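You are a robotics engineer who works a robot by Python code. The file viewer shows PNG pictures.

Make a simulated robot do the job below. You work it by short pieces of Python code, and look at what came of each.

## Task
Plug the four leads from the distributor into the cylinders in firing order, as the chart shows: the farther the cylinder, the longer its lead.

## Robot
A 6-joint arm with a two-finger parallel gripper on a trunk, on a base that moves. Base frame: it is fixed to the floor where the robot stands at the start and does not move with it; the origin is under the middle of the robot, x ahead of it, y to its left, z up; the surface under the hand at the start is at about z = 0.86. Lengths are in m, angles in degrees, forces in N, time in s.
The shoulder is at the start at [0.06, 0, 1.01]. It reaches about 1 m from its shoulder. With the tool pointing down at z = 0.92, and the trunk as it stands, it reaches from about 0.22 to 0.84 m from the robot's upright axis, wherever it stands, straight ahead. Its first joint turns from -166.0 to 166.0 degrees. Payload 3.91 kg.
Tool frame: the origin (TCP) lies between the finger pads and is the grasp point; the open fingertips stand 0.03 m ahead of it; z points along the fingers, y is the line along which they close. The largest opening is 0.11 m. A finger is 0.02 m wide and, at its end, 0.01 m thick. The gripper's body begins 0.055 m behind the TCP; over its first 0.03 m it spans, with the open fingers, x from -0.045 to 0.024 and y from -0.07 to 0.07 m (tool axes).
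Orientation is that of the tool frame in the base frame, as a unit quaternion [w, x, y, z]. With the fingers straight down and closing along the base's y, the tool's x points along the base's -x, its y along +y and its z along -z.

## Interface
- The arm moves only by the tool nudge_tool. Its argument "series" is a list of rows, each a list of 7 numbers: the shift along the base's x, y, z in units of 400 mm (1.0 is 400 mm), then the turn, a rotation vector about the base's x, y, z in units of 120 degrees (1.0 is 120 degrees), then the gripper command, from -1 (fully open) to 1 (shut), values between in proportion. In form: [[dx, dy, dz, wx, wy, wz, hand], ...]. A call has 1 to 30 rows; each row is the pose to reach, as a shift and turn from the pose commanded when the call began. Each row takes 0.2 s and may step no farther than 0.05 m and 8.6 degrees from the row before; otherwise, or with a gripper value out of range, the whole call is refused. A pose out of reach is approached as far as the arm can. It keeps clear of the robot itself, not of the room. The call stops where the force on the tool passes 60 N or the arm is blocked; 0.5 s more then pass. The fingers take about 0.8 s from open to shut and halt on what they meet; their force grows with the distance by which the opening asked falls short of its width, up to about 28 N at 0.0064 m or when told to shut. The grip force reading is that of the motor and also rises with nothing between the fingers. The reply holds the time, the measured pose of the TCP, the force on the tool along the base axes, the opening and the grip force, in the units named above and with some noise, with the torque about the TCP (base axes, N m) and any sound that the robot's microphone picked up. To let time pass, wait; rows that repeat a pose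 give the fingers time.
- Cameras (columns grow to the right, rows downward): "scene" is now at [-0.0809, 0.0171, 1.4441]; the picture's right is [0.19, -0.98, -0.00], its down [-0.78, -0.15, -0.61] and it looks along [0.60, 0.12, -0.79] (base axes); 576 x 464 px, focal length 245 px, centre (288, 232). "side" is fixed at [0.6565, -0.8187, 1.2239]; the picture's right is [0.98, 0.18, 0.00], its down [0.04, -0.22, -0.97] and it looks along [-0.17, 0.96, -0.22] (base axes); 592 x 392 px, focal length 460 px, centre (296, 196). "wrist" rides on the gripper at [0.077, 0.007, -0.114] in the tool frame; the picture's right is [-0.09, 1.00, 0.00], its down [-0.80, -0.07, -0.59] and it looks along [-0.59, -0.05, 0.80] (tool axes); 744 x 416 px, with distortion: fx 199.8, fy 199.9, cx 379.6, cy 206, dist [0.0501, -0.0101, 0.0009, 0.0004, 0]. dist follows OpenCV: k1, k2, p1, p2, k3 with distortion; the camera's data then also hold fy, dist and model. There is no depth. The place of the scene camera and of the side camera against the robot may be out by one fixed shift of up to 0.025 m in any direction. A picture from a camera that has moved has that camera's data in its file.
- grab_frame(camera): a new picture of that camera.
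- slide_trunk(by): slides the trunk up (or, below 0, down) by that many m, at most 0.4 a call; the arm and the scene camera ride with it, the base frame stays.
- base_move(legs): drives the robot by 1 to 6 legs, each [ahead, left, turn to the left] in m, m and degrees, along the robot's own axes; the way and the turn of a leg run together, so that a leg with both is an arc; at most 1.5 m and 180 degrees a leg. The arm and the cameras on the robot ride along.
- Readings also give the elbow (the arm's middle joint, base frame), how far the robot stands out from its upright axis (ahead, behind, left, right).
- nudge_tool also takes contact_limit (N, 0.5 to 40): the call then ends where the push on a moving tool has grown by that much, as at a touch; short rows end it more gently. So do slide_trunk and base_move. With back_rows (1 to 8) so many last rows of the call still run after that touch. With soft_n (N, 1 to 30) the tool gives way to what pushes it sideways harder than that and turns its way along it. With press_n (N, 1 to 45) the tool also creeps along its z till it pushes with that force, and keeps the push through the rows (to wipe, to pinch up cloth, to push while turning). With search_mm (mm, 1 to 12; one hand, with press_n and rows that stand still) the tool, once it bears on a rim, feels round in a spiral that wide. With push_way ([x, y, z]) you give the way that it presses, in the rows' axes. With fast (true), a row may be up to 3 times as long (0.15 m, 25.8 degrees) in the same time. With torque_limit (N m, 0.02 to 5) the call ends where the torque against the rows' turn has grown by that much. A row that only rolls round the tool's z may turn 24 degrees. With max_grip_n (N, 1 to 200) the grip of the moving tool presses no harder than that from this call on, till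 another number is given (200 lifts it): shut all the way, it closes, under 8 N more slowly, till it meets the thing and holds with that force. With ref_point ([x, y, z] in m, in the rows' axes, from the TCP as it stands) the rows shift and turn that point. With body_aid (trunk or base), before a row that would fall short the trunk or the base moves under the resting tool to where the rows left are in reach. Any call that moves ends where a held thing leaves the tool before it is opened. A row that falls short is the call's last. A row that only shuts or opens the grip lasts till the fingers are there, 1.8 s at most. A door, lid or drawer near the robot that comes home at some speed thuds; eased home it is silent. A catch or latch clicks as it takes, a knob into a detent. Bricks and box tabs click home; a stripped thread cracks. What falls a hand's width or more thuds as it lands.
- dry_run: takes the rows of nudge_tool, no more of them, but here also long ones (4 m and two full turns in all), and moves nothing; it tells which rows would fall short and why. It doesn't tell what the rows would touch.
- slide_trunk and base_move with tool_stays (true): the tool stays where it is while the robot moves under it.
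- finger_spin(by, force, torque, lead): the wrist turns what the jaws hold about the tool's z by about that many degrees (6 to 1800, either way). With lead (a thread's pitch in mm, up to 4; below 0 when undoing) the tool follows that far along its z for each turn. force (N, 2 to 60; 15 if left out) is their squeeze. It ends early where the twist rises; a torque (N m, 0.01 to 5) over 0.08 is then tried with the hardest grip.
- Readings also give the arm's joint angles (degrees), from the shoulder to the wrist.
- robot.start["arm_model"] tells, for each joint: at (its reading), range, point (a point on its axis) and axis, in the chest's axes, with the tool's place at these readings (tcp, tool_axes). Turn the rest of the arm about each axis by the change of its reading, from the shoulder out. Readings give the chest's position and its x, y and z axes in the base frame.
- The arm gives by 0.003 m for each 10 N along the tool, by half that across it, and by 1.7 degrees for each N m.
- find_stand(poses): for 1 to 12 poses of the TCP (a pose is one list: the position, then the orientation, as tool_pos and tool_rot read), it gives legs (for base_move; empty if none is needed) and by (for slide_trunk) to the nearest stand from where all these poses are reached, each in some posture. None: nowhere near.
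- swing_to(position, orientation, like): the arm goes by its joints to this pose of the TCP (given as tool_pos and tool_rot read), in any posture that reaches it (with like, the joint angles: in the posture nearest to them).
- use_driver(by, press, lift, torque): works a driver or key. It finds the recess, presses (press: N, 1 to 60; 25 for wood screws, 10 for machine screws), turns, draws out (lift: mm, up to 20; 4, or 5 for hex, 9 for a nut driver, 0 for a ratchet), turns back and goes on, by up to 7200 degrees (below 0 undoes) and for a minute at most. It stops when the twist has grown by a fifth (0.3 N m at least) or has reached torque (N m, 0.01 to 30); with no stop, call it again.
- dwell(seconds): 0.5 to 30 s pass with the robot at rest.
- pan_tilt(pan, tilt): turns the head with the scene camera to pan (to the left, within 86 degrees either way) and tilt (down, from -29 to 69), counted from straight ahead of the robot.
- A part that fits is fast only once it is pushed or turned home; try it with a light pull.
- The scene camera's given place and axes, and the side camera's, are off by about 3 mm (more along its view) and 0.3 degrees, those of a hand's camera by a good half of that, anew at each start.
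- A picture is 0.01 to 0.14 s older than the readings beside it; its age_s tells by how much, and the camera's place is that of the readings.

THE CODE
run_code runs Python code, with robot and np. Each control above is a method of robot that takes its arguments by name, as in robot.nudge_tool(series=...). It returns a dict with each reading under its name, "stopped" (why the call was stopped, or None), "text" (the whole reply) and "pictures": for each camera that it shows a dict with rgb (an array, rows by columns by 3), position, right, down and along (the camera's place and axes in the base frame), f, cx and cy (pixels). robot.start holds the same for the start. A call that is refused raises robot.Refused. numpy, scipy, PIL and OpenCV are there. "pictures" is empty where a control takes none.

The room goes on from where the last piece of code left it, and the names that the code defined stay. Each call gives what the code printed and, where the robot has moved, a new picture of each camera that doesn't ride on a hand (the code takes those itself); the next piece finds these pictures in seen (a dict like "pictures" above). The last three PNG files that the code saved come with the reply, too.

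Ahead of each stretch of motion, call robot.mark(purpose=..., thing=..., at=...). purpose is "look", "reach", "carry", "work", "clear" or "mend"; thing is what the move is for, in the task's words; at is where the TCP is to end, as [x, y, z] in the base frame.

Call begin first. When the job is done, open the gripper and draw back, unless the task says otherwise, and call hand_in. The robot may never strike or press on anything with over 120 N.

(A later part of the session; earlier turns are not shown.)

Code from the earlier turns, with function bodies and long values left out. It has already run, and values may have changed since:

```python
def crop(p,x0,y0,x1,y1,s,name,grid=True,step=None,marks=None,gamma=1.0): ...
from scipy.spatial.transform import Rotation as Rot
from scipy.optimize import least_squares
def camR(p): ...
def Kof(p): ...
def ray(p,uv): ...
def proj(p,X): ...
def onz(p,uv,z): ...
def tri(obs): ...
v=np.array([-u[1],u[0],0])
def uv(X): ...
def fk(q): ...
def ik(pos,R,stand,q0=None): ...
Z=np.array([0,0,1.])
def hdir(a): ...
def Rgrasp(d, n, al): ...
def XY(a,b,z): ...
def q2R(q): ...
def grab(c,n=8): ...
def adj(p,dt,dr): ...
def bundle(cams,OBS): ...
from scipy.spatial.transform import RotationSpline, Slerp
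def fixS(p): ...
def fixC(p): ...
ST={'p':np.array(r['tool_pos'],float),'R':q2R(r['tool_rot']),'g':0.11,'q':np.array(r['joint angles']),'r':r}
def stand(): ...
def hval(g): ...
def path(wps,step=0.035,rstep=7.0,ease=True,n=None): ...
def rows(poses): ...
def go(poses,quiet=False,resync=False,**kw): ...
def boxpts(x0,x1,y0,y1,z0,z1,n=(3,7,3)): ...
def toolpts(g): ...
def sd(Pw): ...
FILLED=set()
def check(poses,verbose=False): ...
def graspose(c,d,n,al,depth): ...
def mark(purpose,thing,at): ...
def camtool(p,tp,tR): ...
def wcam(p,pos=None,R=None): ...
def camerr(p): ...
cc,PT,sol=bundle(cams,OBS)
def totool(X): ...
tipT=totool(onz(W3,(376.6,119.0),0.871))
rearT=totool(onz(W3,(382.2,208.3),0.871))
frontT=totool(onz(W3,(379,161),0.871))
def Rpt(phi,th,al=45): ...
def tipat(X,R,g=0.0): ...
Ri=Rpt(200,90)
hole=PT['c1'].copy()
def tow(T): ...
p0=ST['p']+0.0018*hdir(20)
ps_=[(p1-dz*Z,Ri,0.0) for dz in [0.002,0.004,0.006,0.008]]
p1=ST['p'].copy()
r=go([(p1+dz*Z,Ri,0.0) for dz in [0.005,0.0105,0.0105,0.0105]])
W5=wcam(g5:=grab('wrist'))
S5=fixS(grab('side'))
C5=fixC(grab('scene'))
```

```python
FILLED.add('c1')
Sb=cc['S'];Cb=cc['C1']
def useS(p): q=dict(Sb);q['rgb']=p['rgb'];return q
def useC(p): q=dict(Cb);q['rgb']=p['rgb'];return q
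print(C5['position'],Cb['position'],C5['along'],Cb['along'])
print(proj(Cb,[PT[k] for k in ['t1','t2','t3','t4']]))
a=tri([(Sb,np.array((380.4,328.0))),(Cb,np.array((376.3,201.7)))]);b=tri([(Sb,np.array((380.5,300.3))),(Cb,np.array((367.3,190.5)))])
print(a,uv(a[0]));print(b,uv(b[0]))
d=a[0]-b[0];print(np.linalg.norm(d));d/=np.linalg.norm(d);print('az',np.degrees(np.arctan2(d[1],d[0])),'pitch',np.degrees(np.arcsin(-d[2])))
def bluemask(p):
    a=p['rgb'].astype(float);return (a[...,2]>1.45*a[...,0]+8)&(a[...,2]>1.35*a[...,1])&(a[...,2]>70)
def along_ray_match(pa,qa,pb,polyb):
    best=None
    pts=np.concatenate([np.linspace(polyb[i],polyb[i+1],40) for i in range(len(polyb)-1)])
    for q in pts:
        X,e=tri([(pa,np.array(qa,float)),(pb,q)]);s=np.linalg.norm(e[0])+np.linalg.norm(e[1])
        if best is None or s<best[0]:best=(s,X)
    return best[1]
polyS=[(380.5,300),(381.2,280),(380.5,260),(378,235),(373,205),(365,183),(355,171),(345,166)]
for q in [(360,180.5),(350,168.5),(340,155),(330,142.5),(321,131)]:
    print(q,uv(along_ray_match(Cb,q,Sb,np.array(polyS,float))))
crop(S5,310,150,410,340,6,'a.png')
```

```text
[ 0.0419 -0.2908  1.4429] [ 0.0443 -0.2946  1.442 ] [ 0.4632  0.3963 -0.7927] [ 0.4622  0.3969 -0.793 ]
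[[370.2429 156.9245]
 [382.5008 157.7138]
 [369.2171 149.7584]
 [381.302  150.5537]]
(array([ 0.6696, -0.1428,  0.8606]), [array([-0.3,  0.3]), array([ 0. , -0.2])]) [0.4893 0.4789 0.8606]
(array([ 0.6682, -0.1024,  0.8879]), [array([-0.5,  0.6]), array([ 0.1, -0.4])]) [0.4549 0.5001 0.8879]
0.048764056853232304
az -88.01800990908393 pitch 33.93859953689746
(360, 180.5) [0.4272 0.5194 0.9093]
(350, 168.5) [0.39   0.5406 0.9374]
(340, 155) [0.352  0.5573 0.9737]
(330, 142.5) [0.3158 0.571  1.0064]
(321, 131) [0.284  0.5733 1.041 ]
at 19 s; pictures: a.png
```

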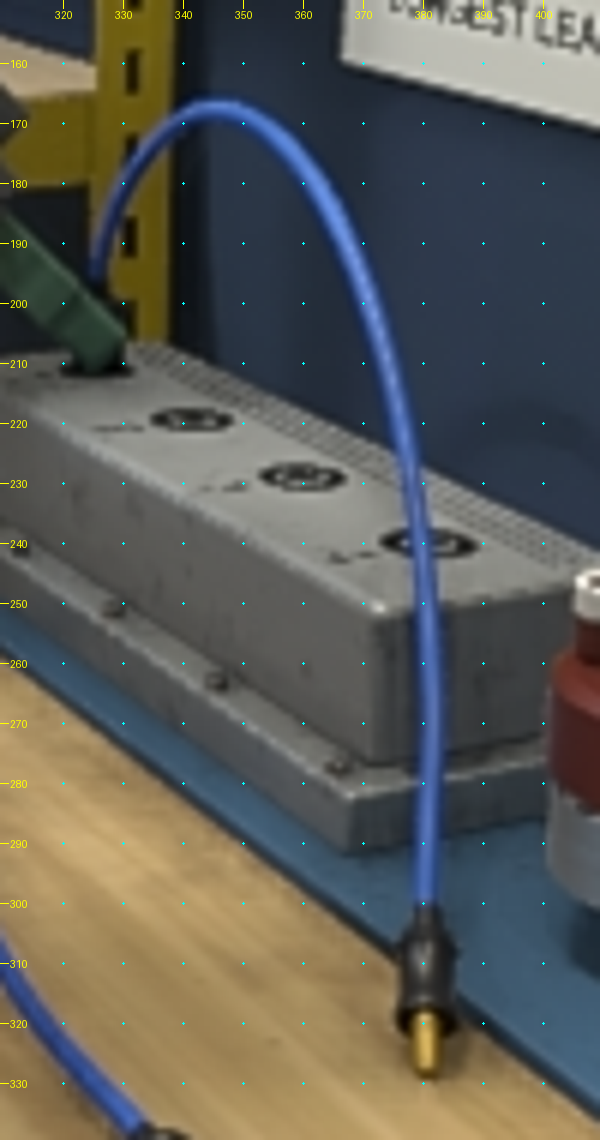

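```python
def dirap(az,pitch): return np.cos(np.radians(pitch))*hdir(az)-np.sin(np.radians(pitch))*Z
def nside(d,roll):
    n=Z-(Z@d)*d;n/=np.linalg.norm(n);return Rot.from_rotvec(d*np.radians(roll)).apply(n)
dP=dirap(-88,33);tipP=XY(0.4893,0.4789,0.8625)
cP=tipP-0.032*dP
for roll in [20,25,30,35,40]:
    n=nside(dP,roll);pg,Rg=graspose(cP,dP,n,45,0.008);print(roll,uv(n),uv(Rg[:,2]));check([(pg,Rg,0.032)])
```

```text
20 [ 0.2569 -0.5594  0.7881] [ 0.3236  0.085  -0.9424]
1 rows; q end [  1.  40.  98. -29.  40. -28.] min|J5| 40.0 max step [ 37.   2.   2.  47.   9. 138.]
[(('finger', 'table'), 5, 0), (('body', 't2'), 8, 0), (('body', 'dist'), 9, 0), (('finger', 'plate'), 11, 0), (('body', 't1'), 15, 0), (('finger', 'dist'), 19, 0), (('finger', 't2'), 34, 0), (('finger', 't1'), 39, 0)]
25 [ 0.1992 -0.6185  0.7601] [ 0.3644  0.1268 -0.9226]
1 rows; q end [  0.  39. 101. -37.  36. -18.] min|J5| 36.0 max step [ 37.   1.   1.  40.   5. 128.]
[(('finger', 'table'), 4, 0), (('body', 'dist'), 12, 0), (('finger', 'plate'), 13, 0), (('body', 't2'), 14, 0), (('body', 't1'), 19, 0), (('finger', 'dist'), 22, 0), (('finger', 't2'), 37, 0)]
30 [ 0.1399 -0.673   0.7263] [ 0.4062  0.1653 -0.8987]
1 rows; q end [ -0.  39. 104. -45.  34.  -6.] min|J5| 34.0 max step [ 37.   1.   5.  31.   2. 116.]
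[(('finger', 'table'), 2, 0), (('finger', 'plate'), 14, 0), (('body', 'dist'), 16, 0), (('body', 't2'), 20, 0), (('body', 't1'), 22, 0), (('finger', 'dist'), 24, 0), (('finger', 't2'), 38, 0)]
35 [ 0.0797 -0.7223  0.687 ] [ 0.4489  0.2001 -0.8709]
1 rows; q end [ -0.  39. 107. -55.  32.   8.] min|J5| 32.0 max step [ 37.   1.   7.  21.   1. 103.]
[(('finger', 'table'), 1, 0), (('finger', 'plate'), 13, 0), (('body', 'dist'), 20, 0), (('body', 't1'), 26, 0), (('finger', 'dist'), 26, 0), (('body', 't2'), 27, 0), (('finger', 't2'), 39, 0)]
40 [ 0.0188 -0.7661  0.6425] [ 0.4919  0.2311 -0.8394]
1 rows; q end [  0.  39. 109. -66.  31.  21.] min|J5| 31.0 max step [37.  1. 10. 10.  0. 89.]
[(('finger', 'table'), 0, 0), (('finger', 'plate'), 11, 0), (('body', 'dist'), 23, 0), (('finger', 'dist'), 28, 0), (('body', 't1'), 30, 0), (('body', 't2'), 34, 0)]
at 19 s; pictures: none, as the robot has not moved
```

```python
CAB={'D':np.array([XY(*q) for q in [(0.095,0.582,0.99),(0.105,0.585,1.03),(0.15,0.59,1.07),(0.21,0.585,1.075),(0.284,0.573,1.041),(0.316,0.571,1.006),(0.352,0.557,0.974),(0.39,0.54,0.937),(0.427,0.519,0.909),(0.455,0.5,0.888)]])}
def cabcheck(poses):
    for k,c in CAB.items():
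        c=np.concatenate([np.linspace(c[i],c[i+1],8) for i in range(len(c)-1)]);o=[]
        for p,R,g in poses:
            o.append({n:round(1000*(np.linalg.norm((P_@R.T+p)[:,None]-c[None],axis=2).min()-0.0035)) for n,P_ in toolpts(g).items()})
        print(k,{n:[x[n] for x in o] for n in o[0]})
n=nside(dP,25);pg,Rg=graspose(cP,dP,n,45,0.008)
pre=pg-0.045*Rg[:,2]
Rm=Slerp([0,1],Rot.from_matrix([Ri,Rg]))
opn=[(ST['p']-0.002*Z,Ri,0.042)]
p1=ST['p']
ps_=path([(p1-0.04*Ri[:,2],Ri,0.042),(XY(0.17,0.485,1.035),Rm(0.25).as_matrix(),0.04),(XY(0.37,0.46,1.01),Rm(0.8).as_matrix(),0.036),(pre,Rg,0.034)],step=0.035)
ps_=[(p,R,max(g,0.042) if i<5 else g) for i,(p,R,g) in enumerate(ps_)]
check(ps_,True);cabcheck(ps_)
```

```text
0 [0.088  0.5575 0.9867] [-37.  37. 100. -75.  32. 110.] 0.042
1 [0.0849 0.541  1.0038] [-39.  34. 101. -72.  34. 107.] 0.042
2 [0.0978 0.5179 1.0196] [-40.  30. 104. -67.  34. 101.] 0.042
3 [0.124  0.5019 1.0286] [-38.  26. 106. -60.  34.  88.] 0.042
4 [0.1532 0.4899 1.0339] [-36.  23. 107. -52.  35.  73.] 0.042
5 [0.1842 0.4818 1.0348] [-33.  21. 107. -44.  36.  58.] 0.04
6 [0.2157 0.4756 1.0334] [-30.  20. 107. -37.  37.  44.] 0.039
7 [0.2473 0.4704 1.0309] [-26.  19. 106. -32.  39.  31.] 0.038
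8 [0.2789 0.4662 1.0273] [-22.  19. 105. -29.  41.  19.] 0.038
9 [0.3105 0.4629 1.0226] [-18.  20. 105. -26.  43.   9.] 0.037
10 [0.342  0.4608 1.0167] [-14.  21. 104. -25.  44.  -1.] 0.037
11 [0.3731 0.46   1.0091] [-10.  23. 103. -26.  46.  -9.] 0.036
12 [0.4003 0.4639 0.9929] [ -7.  26. 102. -27.  45. -15.] 0.035
13 [0.4224 0.4712 0.9708] [ -4.  29. 101. -29.  44. -18.] 0.035
14 [0.4373 0.4777 0.953 ] [ -3.  32. 100. -31.  43. -20.] 0.034
15 [0.444  0.4809 0.9446] [ -2.  34. 100. -32.  42. -21.] 0.034
16 rows; q end [ -2.  34. 100. -32.  42. -21.] min|J5| 32.0 max step [ 4.  4.  3.  8.  2. 15.]
[(('finger', 'c1'), 8, 0), (('finger', 'block'), 13, 0), (('finger', 'dist'), 25, 15), (('body', 'shelf'), 34, 1)]
D {'finger': [19, 22, 33, 47, 68, 83, 79, 75, 74, 70, 69, 70, 61, 44, 31, 27], 'body': [42, 63, 85, 94, 99, 98, 96, 96, 94, 92, 93, 97, 90, 74, 60, 54], 'cam': [144, 163, 184, 196, 208, 212, 211, 210, 208, 210, 214, 216, 207, 192, 178, 170]}
at 19 s; pictures: none, as the robot has not moved
```

```python
mark('clear','longest lead, cylinder end',ST['p'])
go([(ST['p'],Ri,0.042)],quiet=True)
mark('reach','longest lead, distributor end',pg)
go(ps_)
W6=wcam(g6:=grab('wrist'));print('cam err',camerr(g6)*1000);S6=useS(grab('side'))
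crop(W6,0,0,744,416,2,'a.png',step=50,marks=list(proj(W6,[PT[k] for k in ['t1','t2','t3','t4','ps1','b5']])))
crop(W6,335,130,435,235,11,'b.png',gamma=0.6,marks=list(proj(W6,[tipP,cP,tipP-0.049*dP])))
crop(S6,350,260,420,345,12,'c.png',gamma=0.7)
```

```text
stopped: None err mm [-1.8 -0.3 -2.4] deg [-0.39  0.66  0.21]
time: 24.1 | tool_pos: [0.6442, -0.1036, 0.9451] | tool_rot: [0.048, -0.605, 0.772, -0.187] | contact_force: [0.5, -0.4, -0.2] | ft_torque: [0.0, 0.01, 0.03] | finger_gap: 0.0381 | gripper_force: 0.1 | joint angles: [-2.5, 33.6, 0.0, 100.4, -32.0, 42.4, -21.0] |  | , tilt: [11.1, 52.4]
stopped: None err mm [-2.   0.3  0.5] deg [0.13 0.43 0.11]
cam err [-1.7474 -2.1399  0.2103]
at 24 s; pictures: scene, side, a.png, b.png, c.png
```

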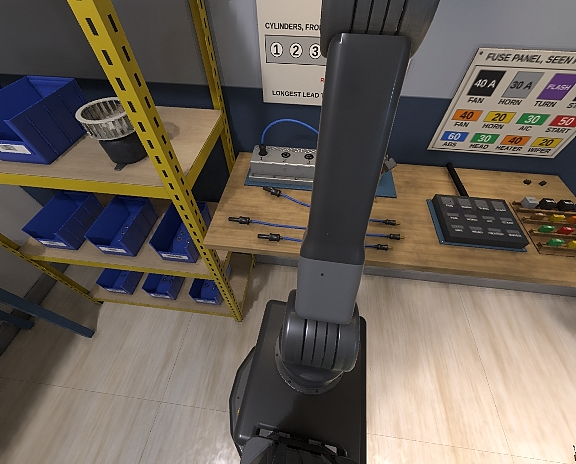

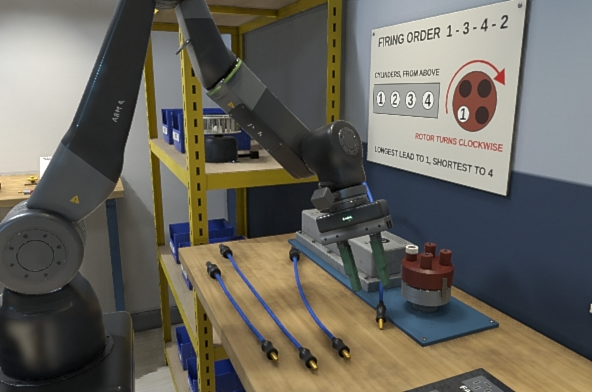

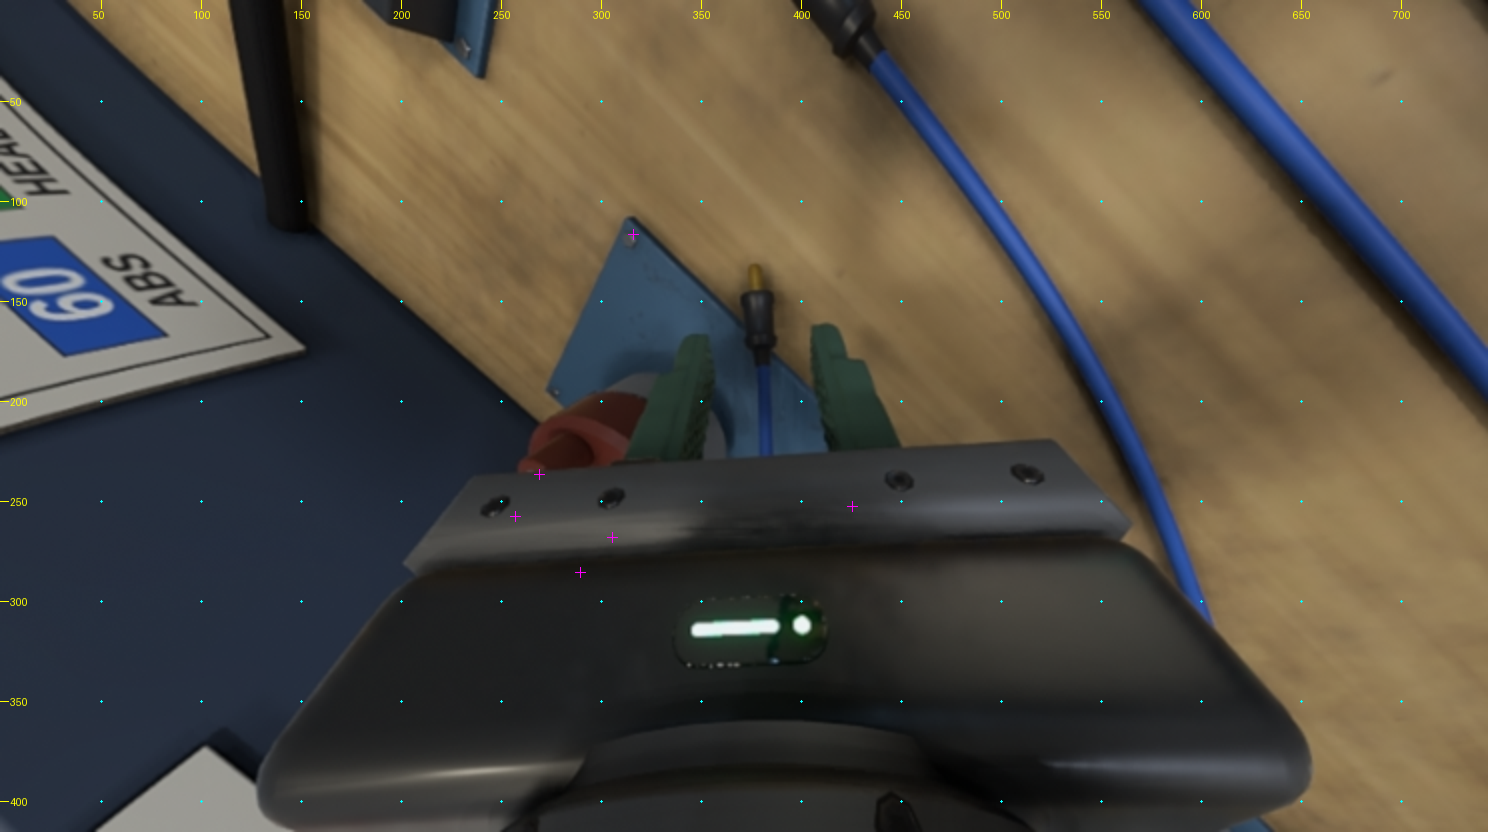

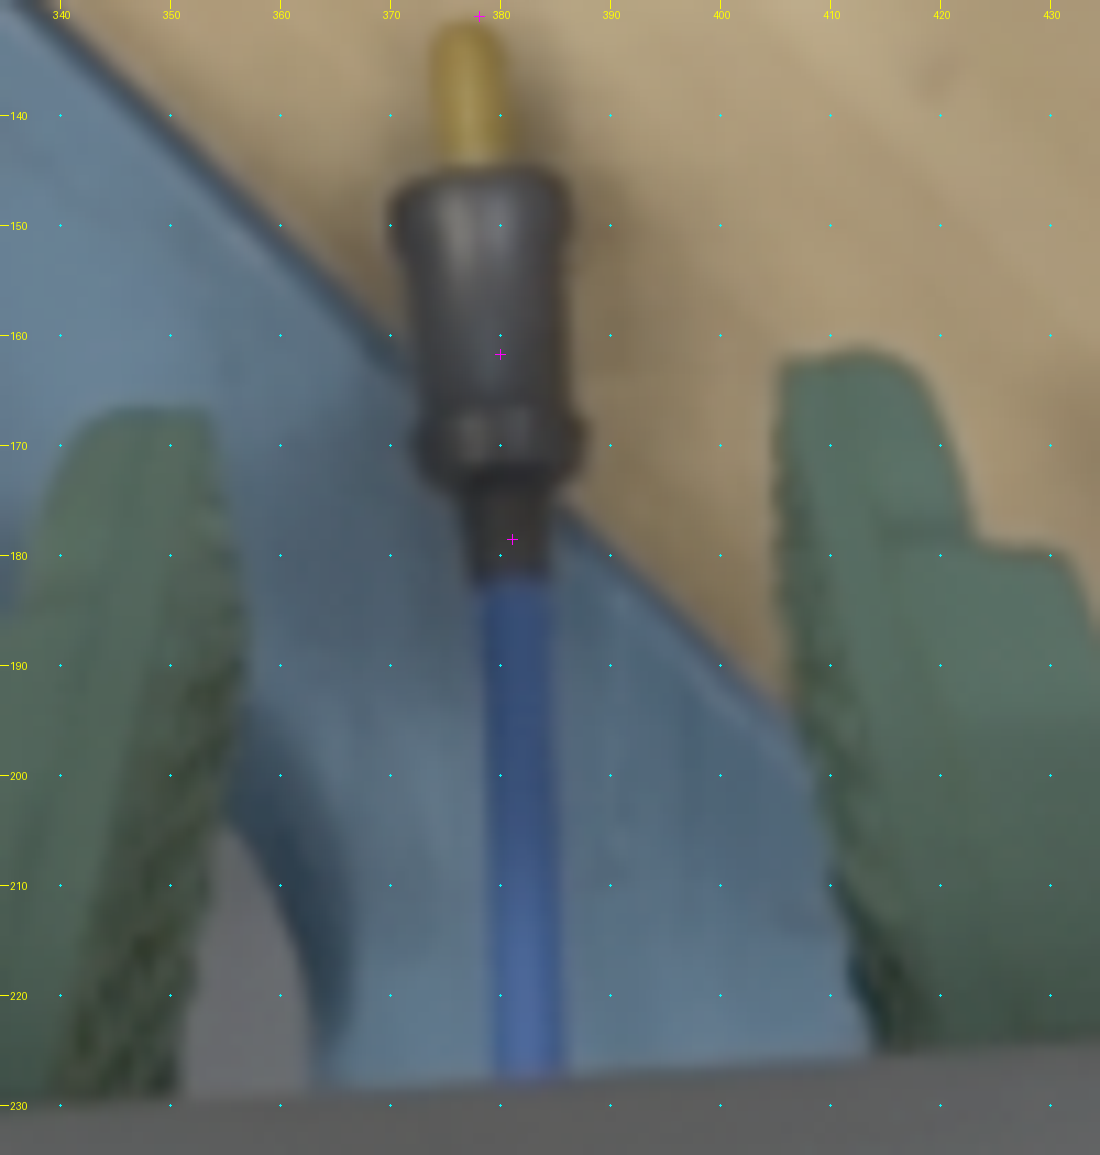

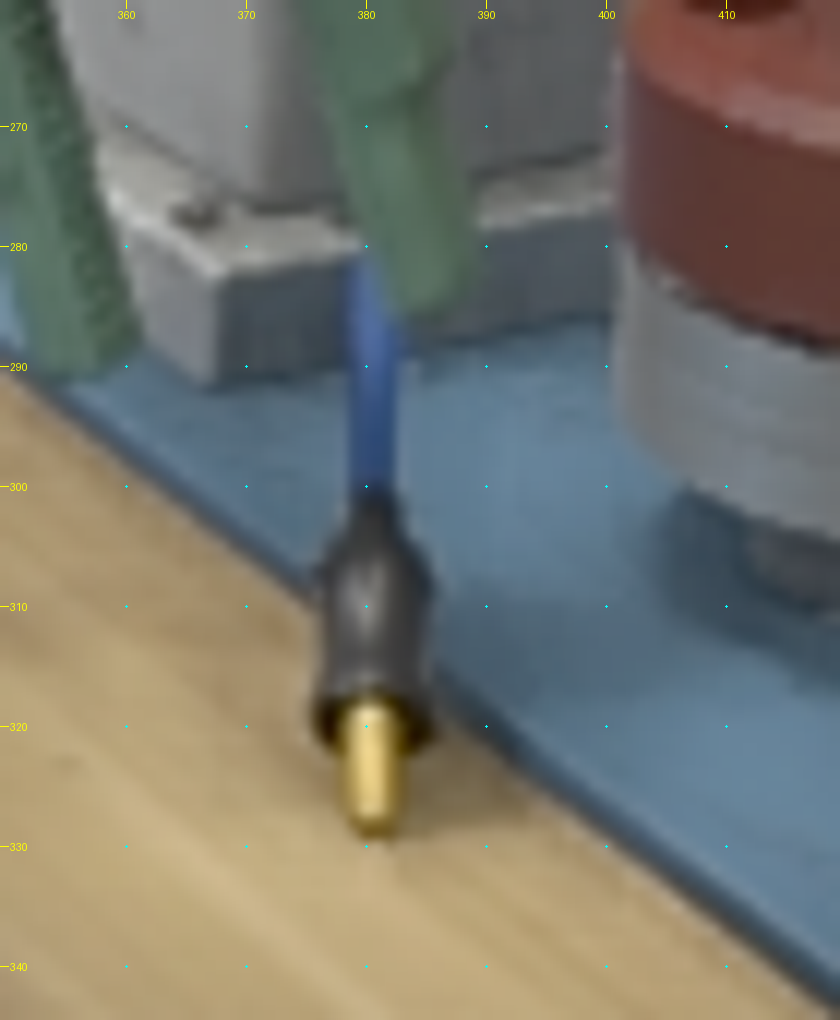

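```python
crop(W6,250,100,340,240,9,'a.png',gamma=0.6,marks=list(proj(W6,[PT[k] for k in ['t2','ps1','ps2']])))
def fingers(p,R,g): return np.array([[.01,-g/2,.03],[-.01,-g/2,.03],[.01,g/2,.03],[-.01,g/2,.03],[.01,g/2+.01,.03],[.01,-g/2-.01,.03]])@R.T+p
crop(S6,335,240,405,305,14,'b.png',gamma=0.7,marks=list(proj(S6,fingers(ST['p'],ST['R'],0.04))))
```

```text
at 24 s; pictures: a.png, b.png
```

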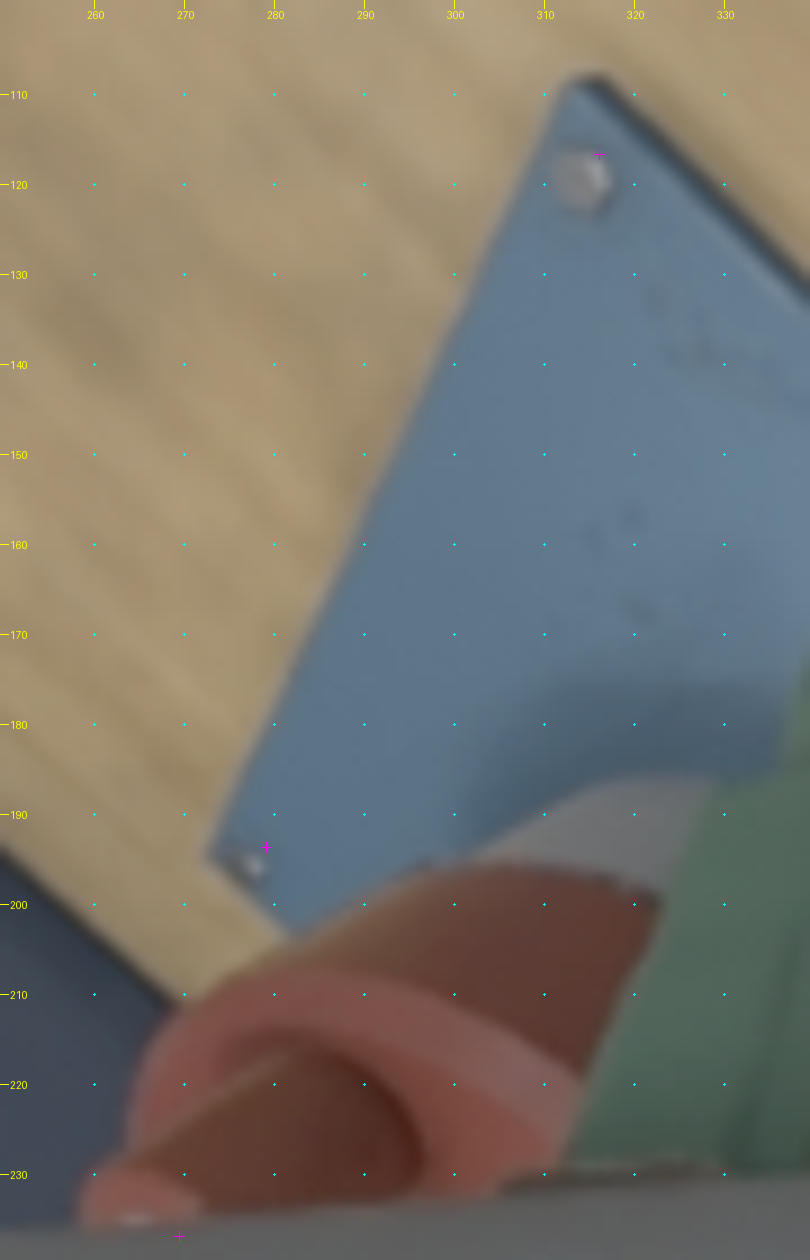

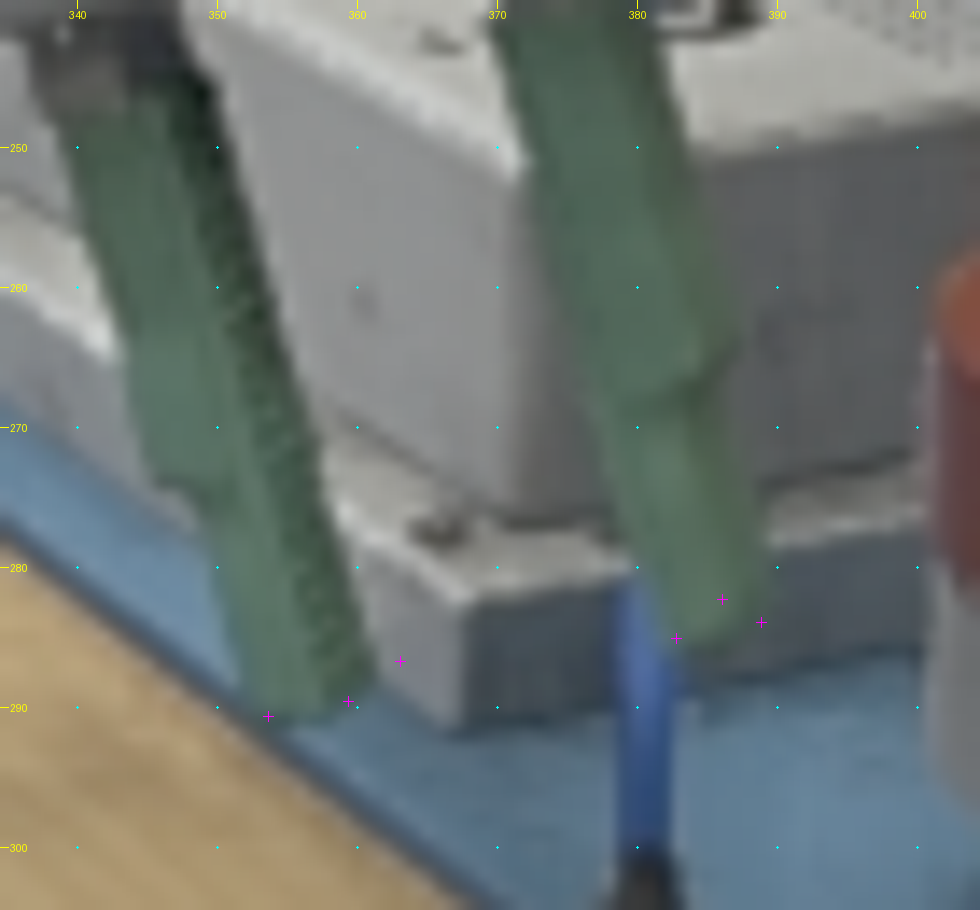

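```python
def localfit(wp,wobs,sobs=(),p=None,R=None,st=0.0025,sr=0.005):
    """true tool pose from landmarks in the hand picture (world pt, px) and tool points in the side picture (tool pt, px)"""
    p=ST['p'] if p is None else p;R=ST['R'] if R is None else R
    def f(x):
        R2=Rot.from_rotvec(x[3:]).as_matrix()@R;c=wcam(wp,p+x[:3],R2);r=[x[:3]/st,x[3:]/sr]
        for X,q,s in wobs: r.append((proj(c,X)-q)/s)
        for T,q,s in sobs: r.append((proj(Sb,p+x[:3]+R2@np.array(T))-q)/s)
        return np.concatenate(r)
    s=least_squares(f,np.zeros(6),x_scale=1e-3);x=s.x
    print('off mm',x[:3]*1000,'deg',np.degrees(x[3:]),'res',np.round(s.fun[6:],1))
    return x[:3],Rot.from_rotvec(x[3:]).as_matrix()
off,dR=localfit(W6,[(PT['ps1'],(314.3,119.8),0.7),(PT['ps2'],(277,196.2),0.7),(PT['t2'],(264.7,236.8),1.2)],[((.01,.02,.03),(358,291),0.6),((-.01,.02,.03),(361.3,288.3),0.6),((.01,-.02,.03),(382.3,286.5),0.6)])
W6c=wcam(W6,ST['p']+off,dR@ST['R'])
a=tri([(Sb,np.array((380.4,327.8))),(W6c,np.array((376.8,132.2)))]);b=tri([(Sb,np.array((380.5,300.6))),(W6c,np.array((381.1,182.3)))]);f_=tri([(Sb,np.array((380.5,319.5))),(W6c,np.array((378.1,147.3)))])
print(a,uv(a[0]));print(b,uv(b[0]));print(f_,uv(f_[0]))
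d=a[0]-b[0];print(np.linalg.norm(d),np.linalg.norm(f_[0]-a[0]));d/=np.linalg.norm(d);print('az',np.degrees(np.arctan2(d[1],d[0])),'pitch',np.degrees(np.arcsin(-d[2])))
```

```text
off mm [-2.0293 -0.9959 -2.0546] deg [-0.393   0.1287 -0.032 ] res [-0.3 -1.2  0.4 -0.9  1.   2.3 -0.  -0.1  0.7 -0.2 -1.4 -0. ]
(array([ 0.6693, -0.1435,  0.8616]), [array([-0.4,  0.2]), array([-0.6,  0.3])]) [0.4898 0.4783 0.8616]
(array([ 0.6683, -0.0989,  0.8864]), [array([-0.4,  0.2]), array([-0.7,  0.4])]) [0.4521 0.5021 0.8864]
(array([ 0.6692, -0.1299,  0.8687]), [array([-0.4,  0.2]), array([-0.6,  0.3])]) [0.4784 0.4857 0.8687]
0.05100680870148237 0.015344282667004105
az -88.70511379198749 pitch 29.063827141748593
at 24 s; pictures: none, as the robot has not moved
```

```python
def onray(p,q,X): r_=ray(p,q);return p['position']+r_*((X-p['position'])@r_)
def tocmd(X,off,dR): return ST['p']+dR.T@(X-ST['p']-off)
tipw=onray(W6c,(376.8,132.2),a[0]);rearw=onray(W6c,(381.1,182.3),b[0]+0.0007*Z)
tipc=tocmd(tipw,off,dR);rearc=tocmd(rearw,off,dR);dP=(tipc-rearc)/np.linalg.norm(tipc-rearc)
print('az',np.degrees(np.arctan2(dP[1],dP[0])),'pitch',np.degrees(np.arcsin(-dP[2])))
cP=tipc-0.032*dP
pg,Rg=graspose(cP,dP,nside(dP,25),45,0.008)
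ps_=path([(pg,Rg,0.029)],step=0.016)
ps_=[(p,R,0.030) for p,R,g in ps_]
check([(p+off,R,g) for p,R,g in ps_]);print(ST['R'].T@(pg-ST['p']))
mark('reach','longest lead, distributor end',pg)
go(ps_+[(pg,Rg,0.030),(pg,Rg,0.0)])
W7=wcam(g7:=grab('wrist'));print('cam err',camerr(g7)*1000);S7=useS(grab('side'))
crop(W7,335,130,435,235,11,'b.png',gamma=0.6,marks=list(proj(W7,[tipc,cP,rearc])))
crop(S7,350,260,420,345,12,'c.png',gamma=0.7)
```

```text
az -88.19341603078222 pitch 29.964876877022075
5 rows; q end [ -1.  40. 101. -40.  39. -14.] min|J5| 39.0 max step [0. 2. 0. 2. 1. 2.]
[(('finger', 'table'), 1, 4), (('finger', 'plate'), 9, 4), (('body', 'dist'), 10, 4), (('body', 't2'), 15, 4), (('body', 't1'), 15, 4), (('finger', 'dist'), 21, 4), (('finger', 't2'), 37, 4), (('body', 'block'), 38, 4)]
[-0.0032 -0.0004  0.0456]
time: 26.2 | tool_pos: [0.6604, -0.1125, 0.9029] | tool_rot: [0.036, -0.603, 0.769, -0.211] | contact_force: [-0.2, 0.1, -0.8] | mean force: [-0.06, 0.19, -0.24] | ft_torque: [0.0, -0.01, -0.03] | finger_gap: 0.0159 | gripper_force: 28.0 | joint angles: [-1.1, 39.8, 0.0, 100.4, -39.3, 39.1, -14.6] |  | , tilt: [11.1, 52.4]
stopped: None err mm [-1.  -0.9  0.7] deg [ 0.15 -0.13 -0.06]
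cam err [-2.1139 -0.968   0.9782]
at 26 s; pictures: scene, side, b.png, c.png
```

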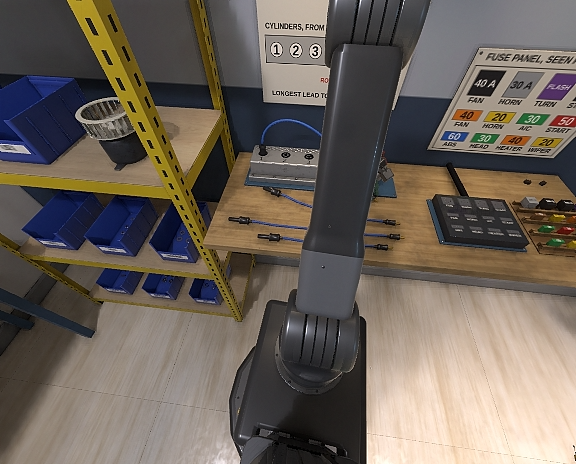

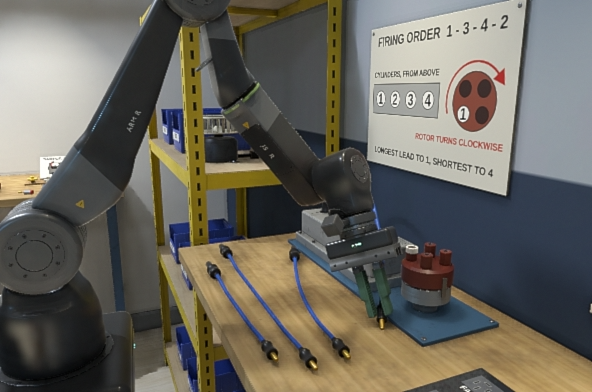

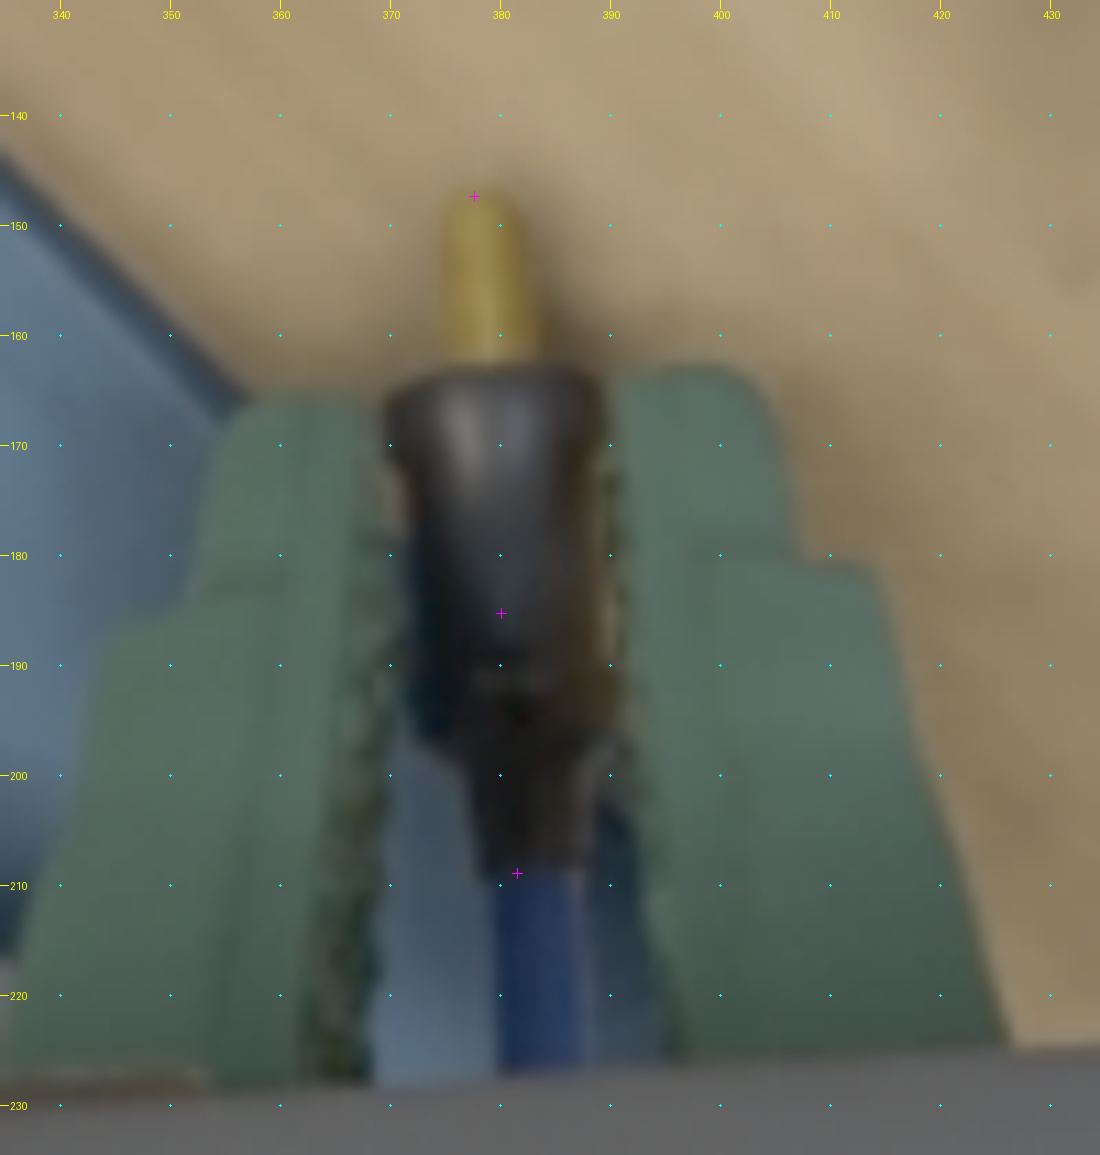

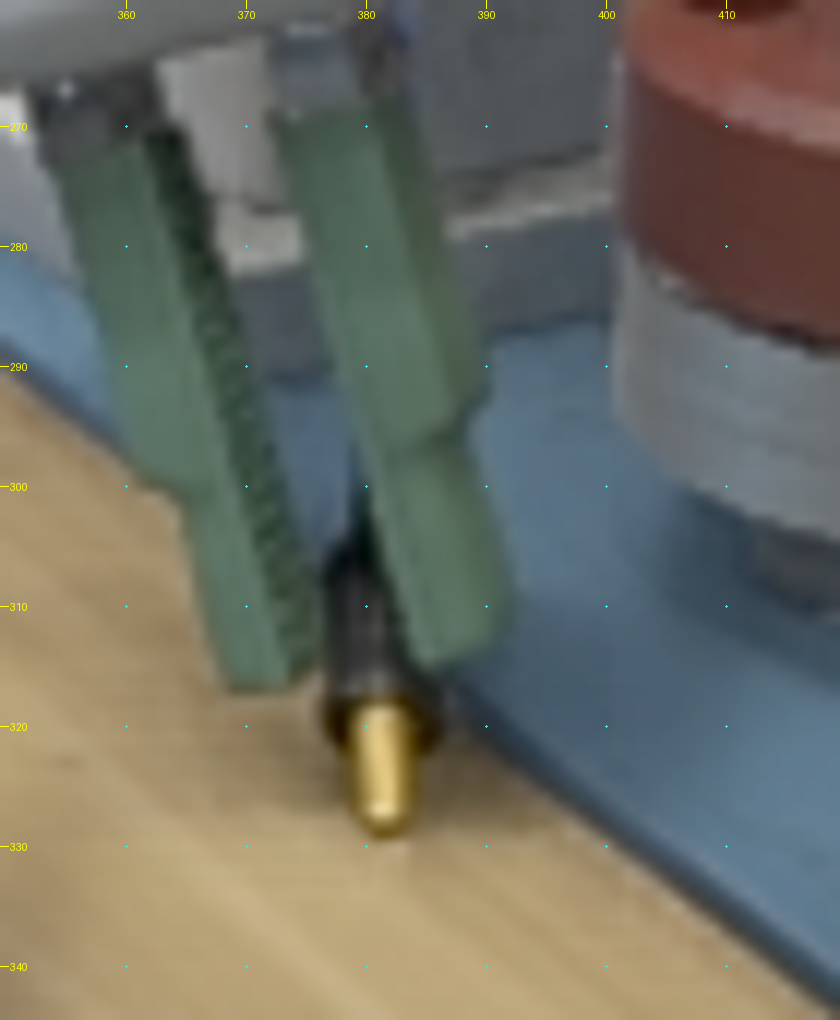

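```python
tipT=totool(onray(W7,(378.3,147.0),tipc));rearT=totool(onray(W7,(383,208.3),rearc));dT=(tipT-rearT)/np.linalg.norm(tipT-rearT);frontT=tipT-0.0153*dT
print(tipT,rearT,dT)
Ri=Rpt(-130,90);OFF=np.array([-0.002,-0.001,-0.001])
hole=PT['t1']-OFF
Rm=Slerp([0,1],Rot.from_matrix([ST['R'],Ri]))
t0=tow(tipT)
wp=[tipat(t0+0.04*Z-0.004*v,Rm(0.12).as_matrix()),tipat(XY(0.465,0.50,0.975),Rm(0.6).as_matrix()),tipat(hole+0.024*Z-0.018*v,Rm(0.95).as_matrix()),tipat(hole+0.009*Z,Ri)]
ps_=path(wp,step=0.022,rstep=6.5)
check([(p+OFF,R,0.016) for p,R,g in ps_],True)
print([np.round(uv(p+R@tipT),3) for p,R,g in ps_])
```

```text
[0.0185 0.0005 0.0471] [-0.0175  0.0012  0.0111] [ 0.7081 -0.0123  0.7061]
0 [0.4595 0.4857 0.908 ] [ -1.  39. 101. -38.  39. -15.] 0.016
1 [0.4613 0.4829 0.9226] [ -0.  37. 101. -35.  39. -18.] 0.016
2 [0.4627 0.4807 0.9424] [  1.  34. 100. -30.  39. -22.] 0.016
3 [0.4623 0.4812 0.9624] [  2.  31.  99. -23.  38. -27.] 0.016
4 [0.4612 0.4827 0.9812] [  3.  28.  98. -16.  38. -32.] 0.016
5 [0.4599 0.4849 0.9972] [  5.  26.  97.  -8.  38. -36.] 0.016
6 [0.4584 0.4875 1.0108] [  7.  25.  95.  -1.  38. -41.] 0.016
7 [0.457  0.4907 1.0214] [  8.  23.  94.   7.  37. -45.] 0.016
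8 [0.4557 0.4954 1.0288] [ 10.  23.  93.  16.  37. -50.] 0.016
9 [0.4542 0.5029 1.0349] [ 12.  23.  92.  24.  36. -55.] 0.016
10 [0.4528 0.513  1.0397] [ 14.  23.  91.  33.  36. -60.] 0.016
11 [0.4521 0.528  1.0421] [ 15.  25.  89.  41.  36. -65.] 0.016
12 [0.4531 0.5387 1.0318] [ 16.  27.  88.  46.  36. -68.] 0.016
13 [0.4537 0.5431 1.0264] [ 16.  28.  88.  47.  35. -69.] 0.016
14 rows; q end [ 16.  28.  88.  47.  35. -69.] min|J5| 35.0 max step [2. 3. 2. 9. 1. 5.]
[(('finger', 'table'), 11, 0), (('finger', 'plate'), 15, 0), (('body', 'dist'), 15, 0), (('body', 't2'), 16, 0), (('body', 't1'), 19, 0), (('finger', 't1'), 26, 13), (('finger', 'dist'), 27, 0), (('finger', 't2'), 27, 13)]
[array([0.49 , 0.479, 0.869]), array([0.49 , 0.477, 0.883]), array([0.49 , 0.476, 0.901]), array([0.486, 0.478, 0.919]), array([0.481, 0.482, 0.936]), array([0.476, 0.487, 0.95 ]), array([0.471, 0.492, 0.963]), array([0.466, 0.498, 0.973]), array([0.461, 0.506, 0.98 ]), array([0.456, 0.517, 0.987]), array([0.452, 0.53 , 0.992]), array([0.448, 0.548, 0.996]), array([0.447, 0.56 , 0.986]), array([0.448, 0.565, 0.981])]
at 26 s; pictures: none, as the robot has not moved
```

```python
mark('carry','longest lead, distributor end, to tower 1',tipat(hole-0.015*Z,Ri)[0])
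go(ps_)
W8=wcam(g8:=grab('wrist'));print('cam err',camerr(g8)*1000);S8=useS(grab('side'))
crop(W8,290,100,440,230,9,'a.png',gamma=0.7,marks=list(proj(W8,[tow(tipT),tow(frontT),tow(rearT)]+[PT[k]-OFF for k in ['t1','t2','t3','t4']])))
crop(S8,385,205,460,275,15,'b.png',gamma=0.7,marks=list(proj(S8,[tow(tipT)+OFF,tow(rearT)+OFF,PT['t1']])))
```

```text
time: 29.5 | tool_pos: [0.7048, -0.0763, 1.0297] | tool_rot: [0.346, -0.39, 0.838, 0.16] | contact_force: [0.5, -0.3, 0.0] | ft_torque: [0.0, 0.01, 0.01] | finger_gap: 0.0159 | gripper_force: 28.2 | joint angles: [16.0, 27.3, 0.0, 87.8, 46.1, 35.4, -67.9] |  | , tilt: [11.1, 52.4]
stopped: None err mm [-0.6  0.3  2.3] deg [-0.2   0.04 -0.13]
cam err [-0.4939 -0.6869  2.5208]
at 29 s; pictures: scene, side, a.png, b.png
```

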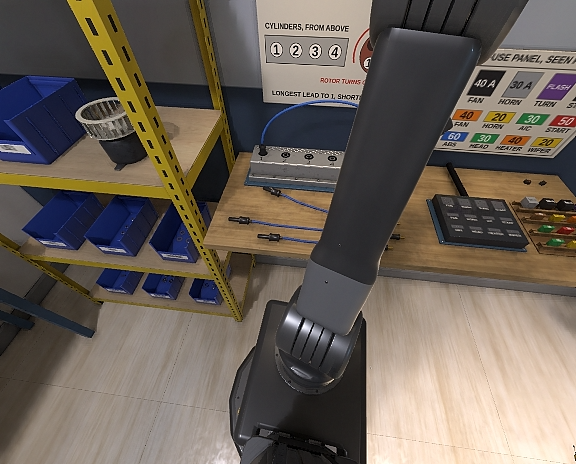

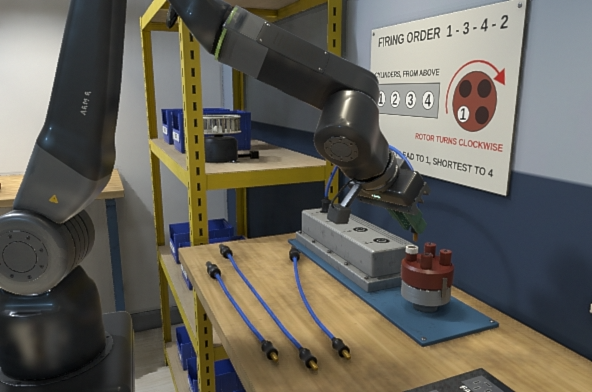

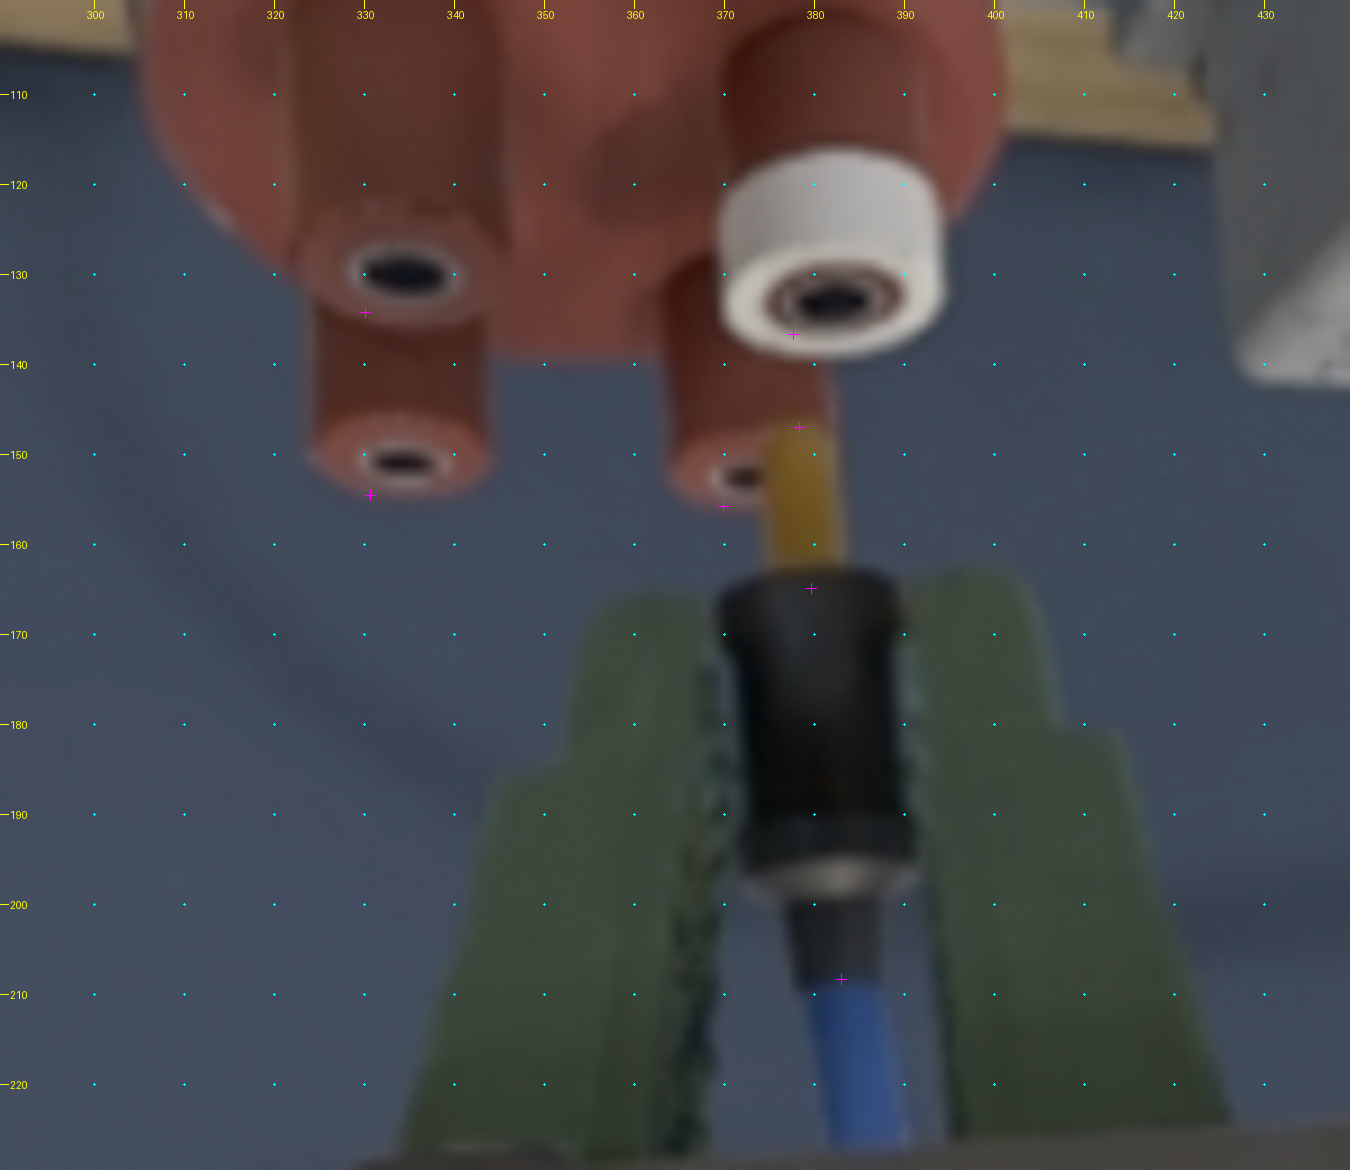

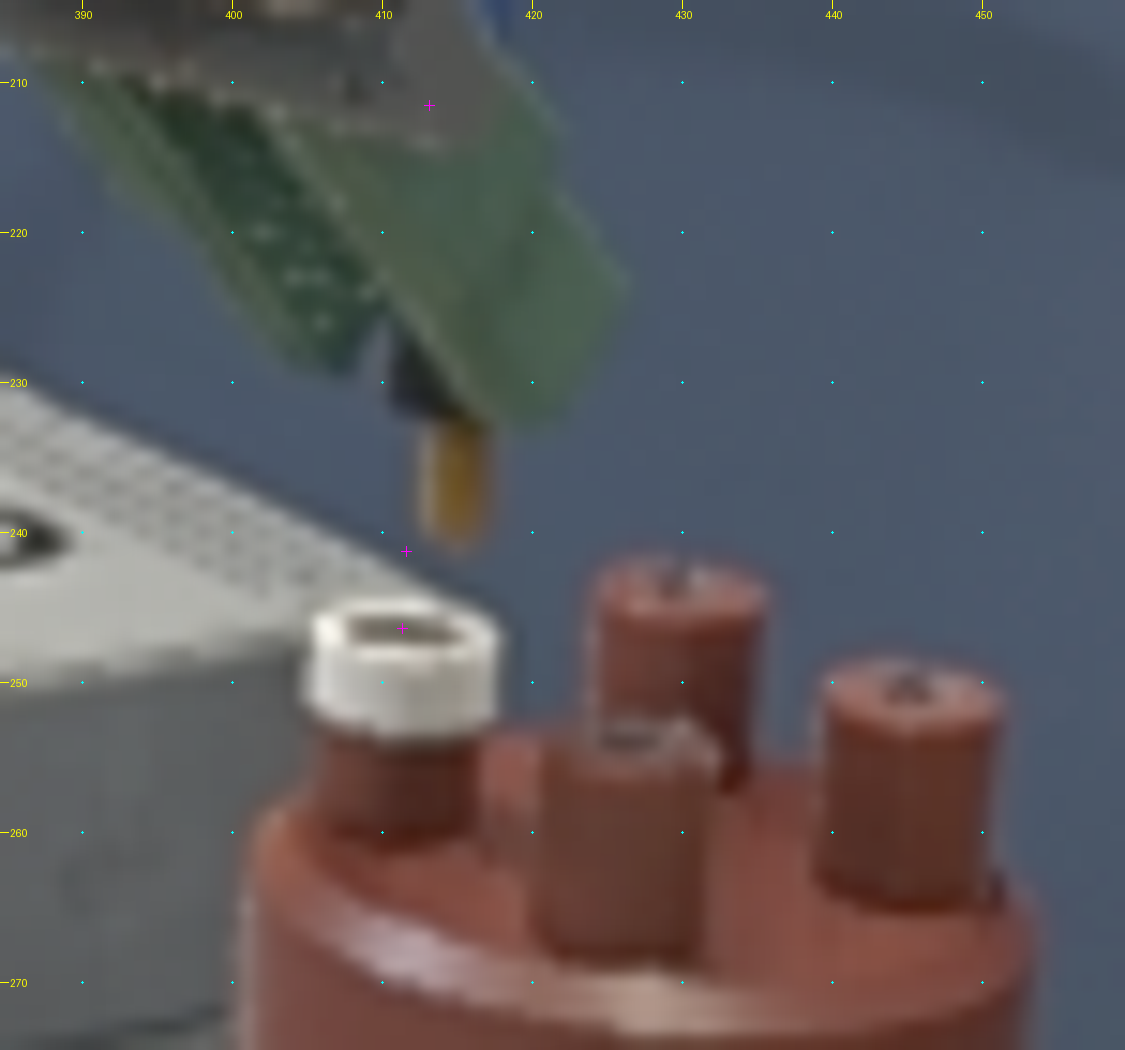

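```python
tw={'t1':(382.1,133.1),'t2':(334.5,130.1),'t3':(372.6,152.5),'t4':(334.3,151.0)}
off,dR=localfit(W8,[(PT[k],q,0.35) for k,q in tw.items()],[(tipT,(414.8,240.8),0.6)],st=0.004)
W8c=wcam(W8,ST['p']+off,dR@ST['R'])
a=tri([(Sb,np.array((414.8,240.8))),(W8c,np.array((378.3,147.0)))]);print(a)
h=tri([(Sb,np.array((411.3,246.5))),(W8c,np.array(tw['t1']))]);print(h,PT['t1'])
print('hole - tip (tri)',(h[0]-a[0])*1000)
tipw=ST['p']+off+dR@ST['R']@tipT
print('hole - tip (model)',(PT['t1']-tipw)*1000)
off2,dR2=localfit(W8,[(PT[k],q,0.35) for k,q in tw.items()],st=0.004)
print('wrist only',(PT['t1']-(ST['p']+off2+dR2@ST['R']@tipT))*1000)
```

```text
off mm [ 1.6578 -2.5011  1.1922] deg [ 0.0306 -0.1943  0.1922] res [-0.2 -0.7 -0.3 -0.1  1.9  0.5 -0.9  0.7 -1.2 -0.7]
(array([ 0.7211, -0.0617,  0.9812]), [array([ 0. , -0.1]), array([ 0. , -0.1])])
(array([ 0.716 , -0.0615,  0.971 ]), [array([ 0. , -0.1]), array([ 0. , -0.2])]) [ 0.7159 -0.0617  0.9711]
hole - tip (tri) [ -5.0339   0.1438 -10.2696]
hole - tip (model) [ -3.7618   1.4341 -11.2435]
off mm [ 0.5938 -3.371   1.9719] deg [-0.0177 -0.1511  0.1857] res [-1.  -0.6  0.2  0.   1.5  0.2 -0.5  0.5]
wrist only [ -2.6647   2.3445 -12.0002]
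at 29 s; pictures: none, as the robot has not moved
```

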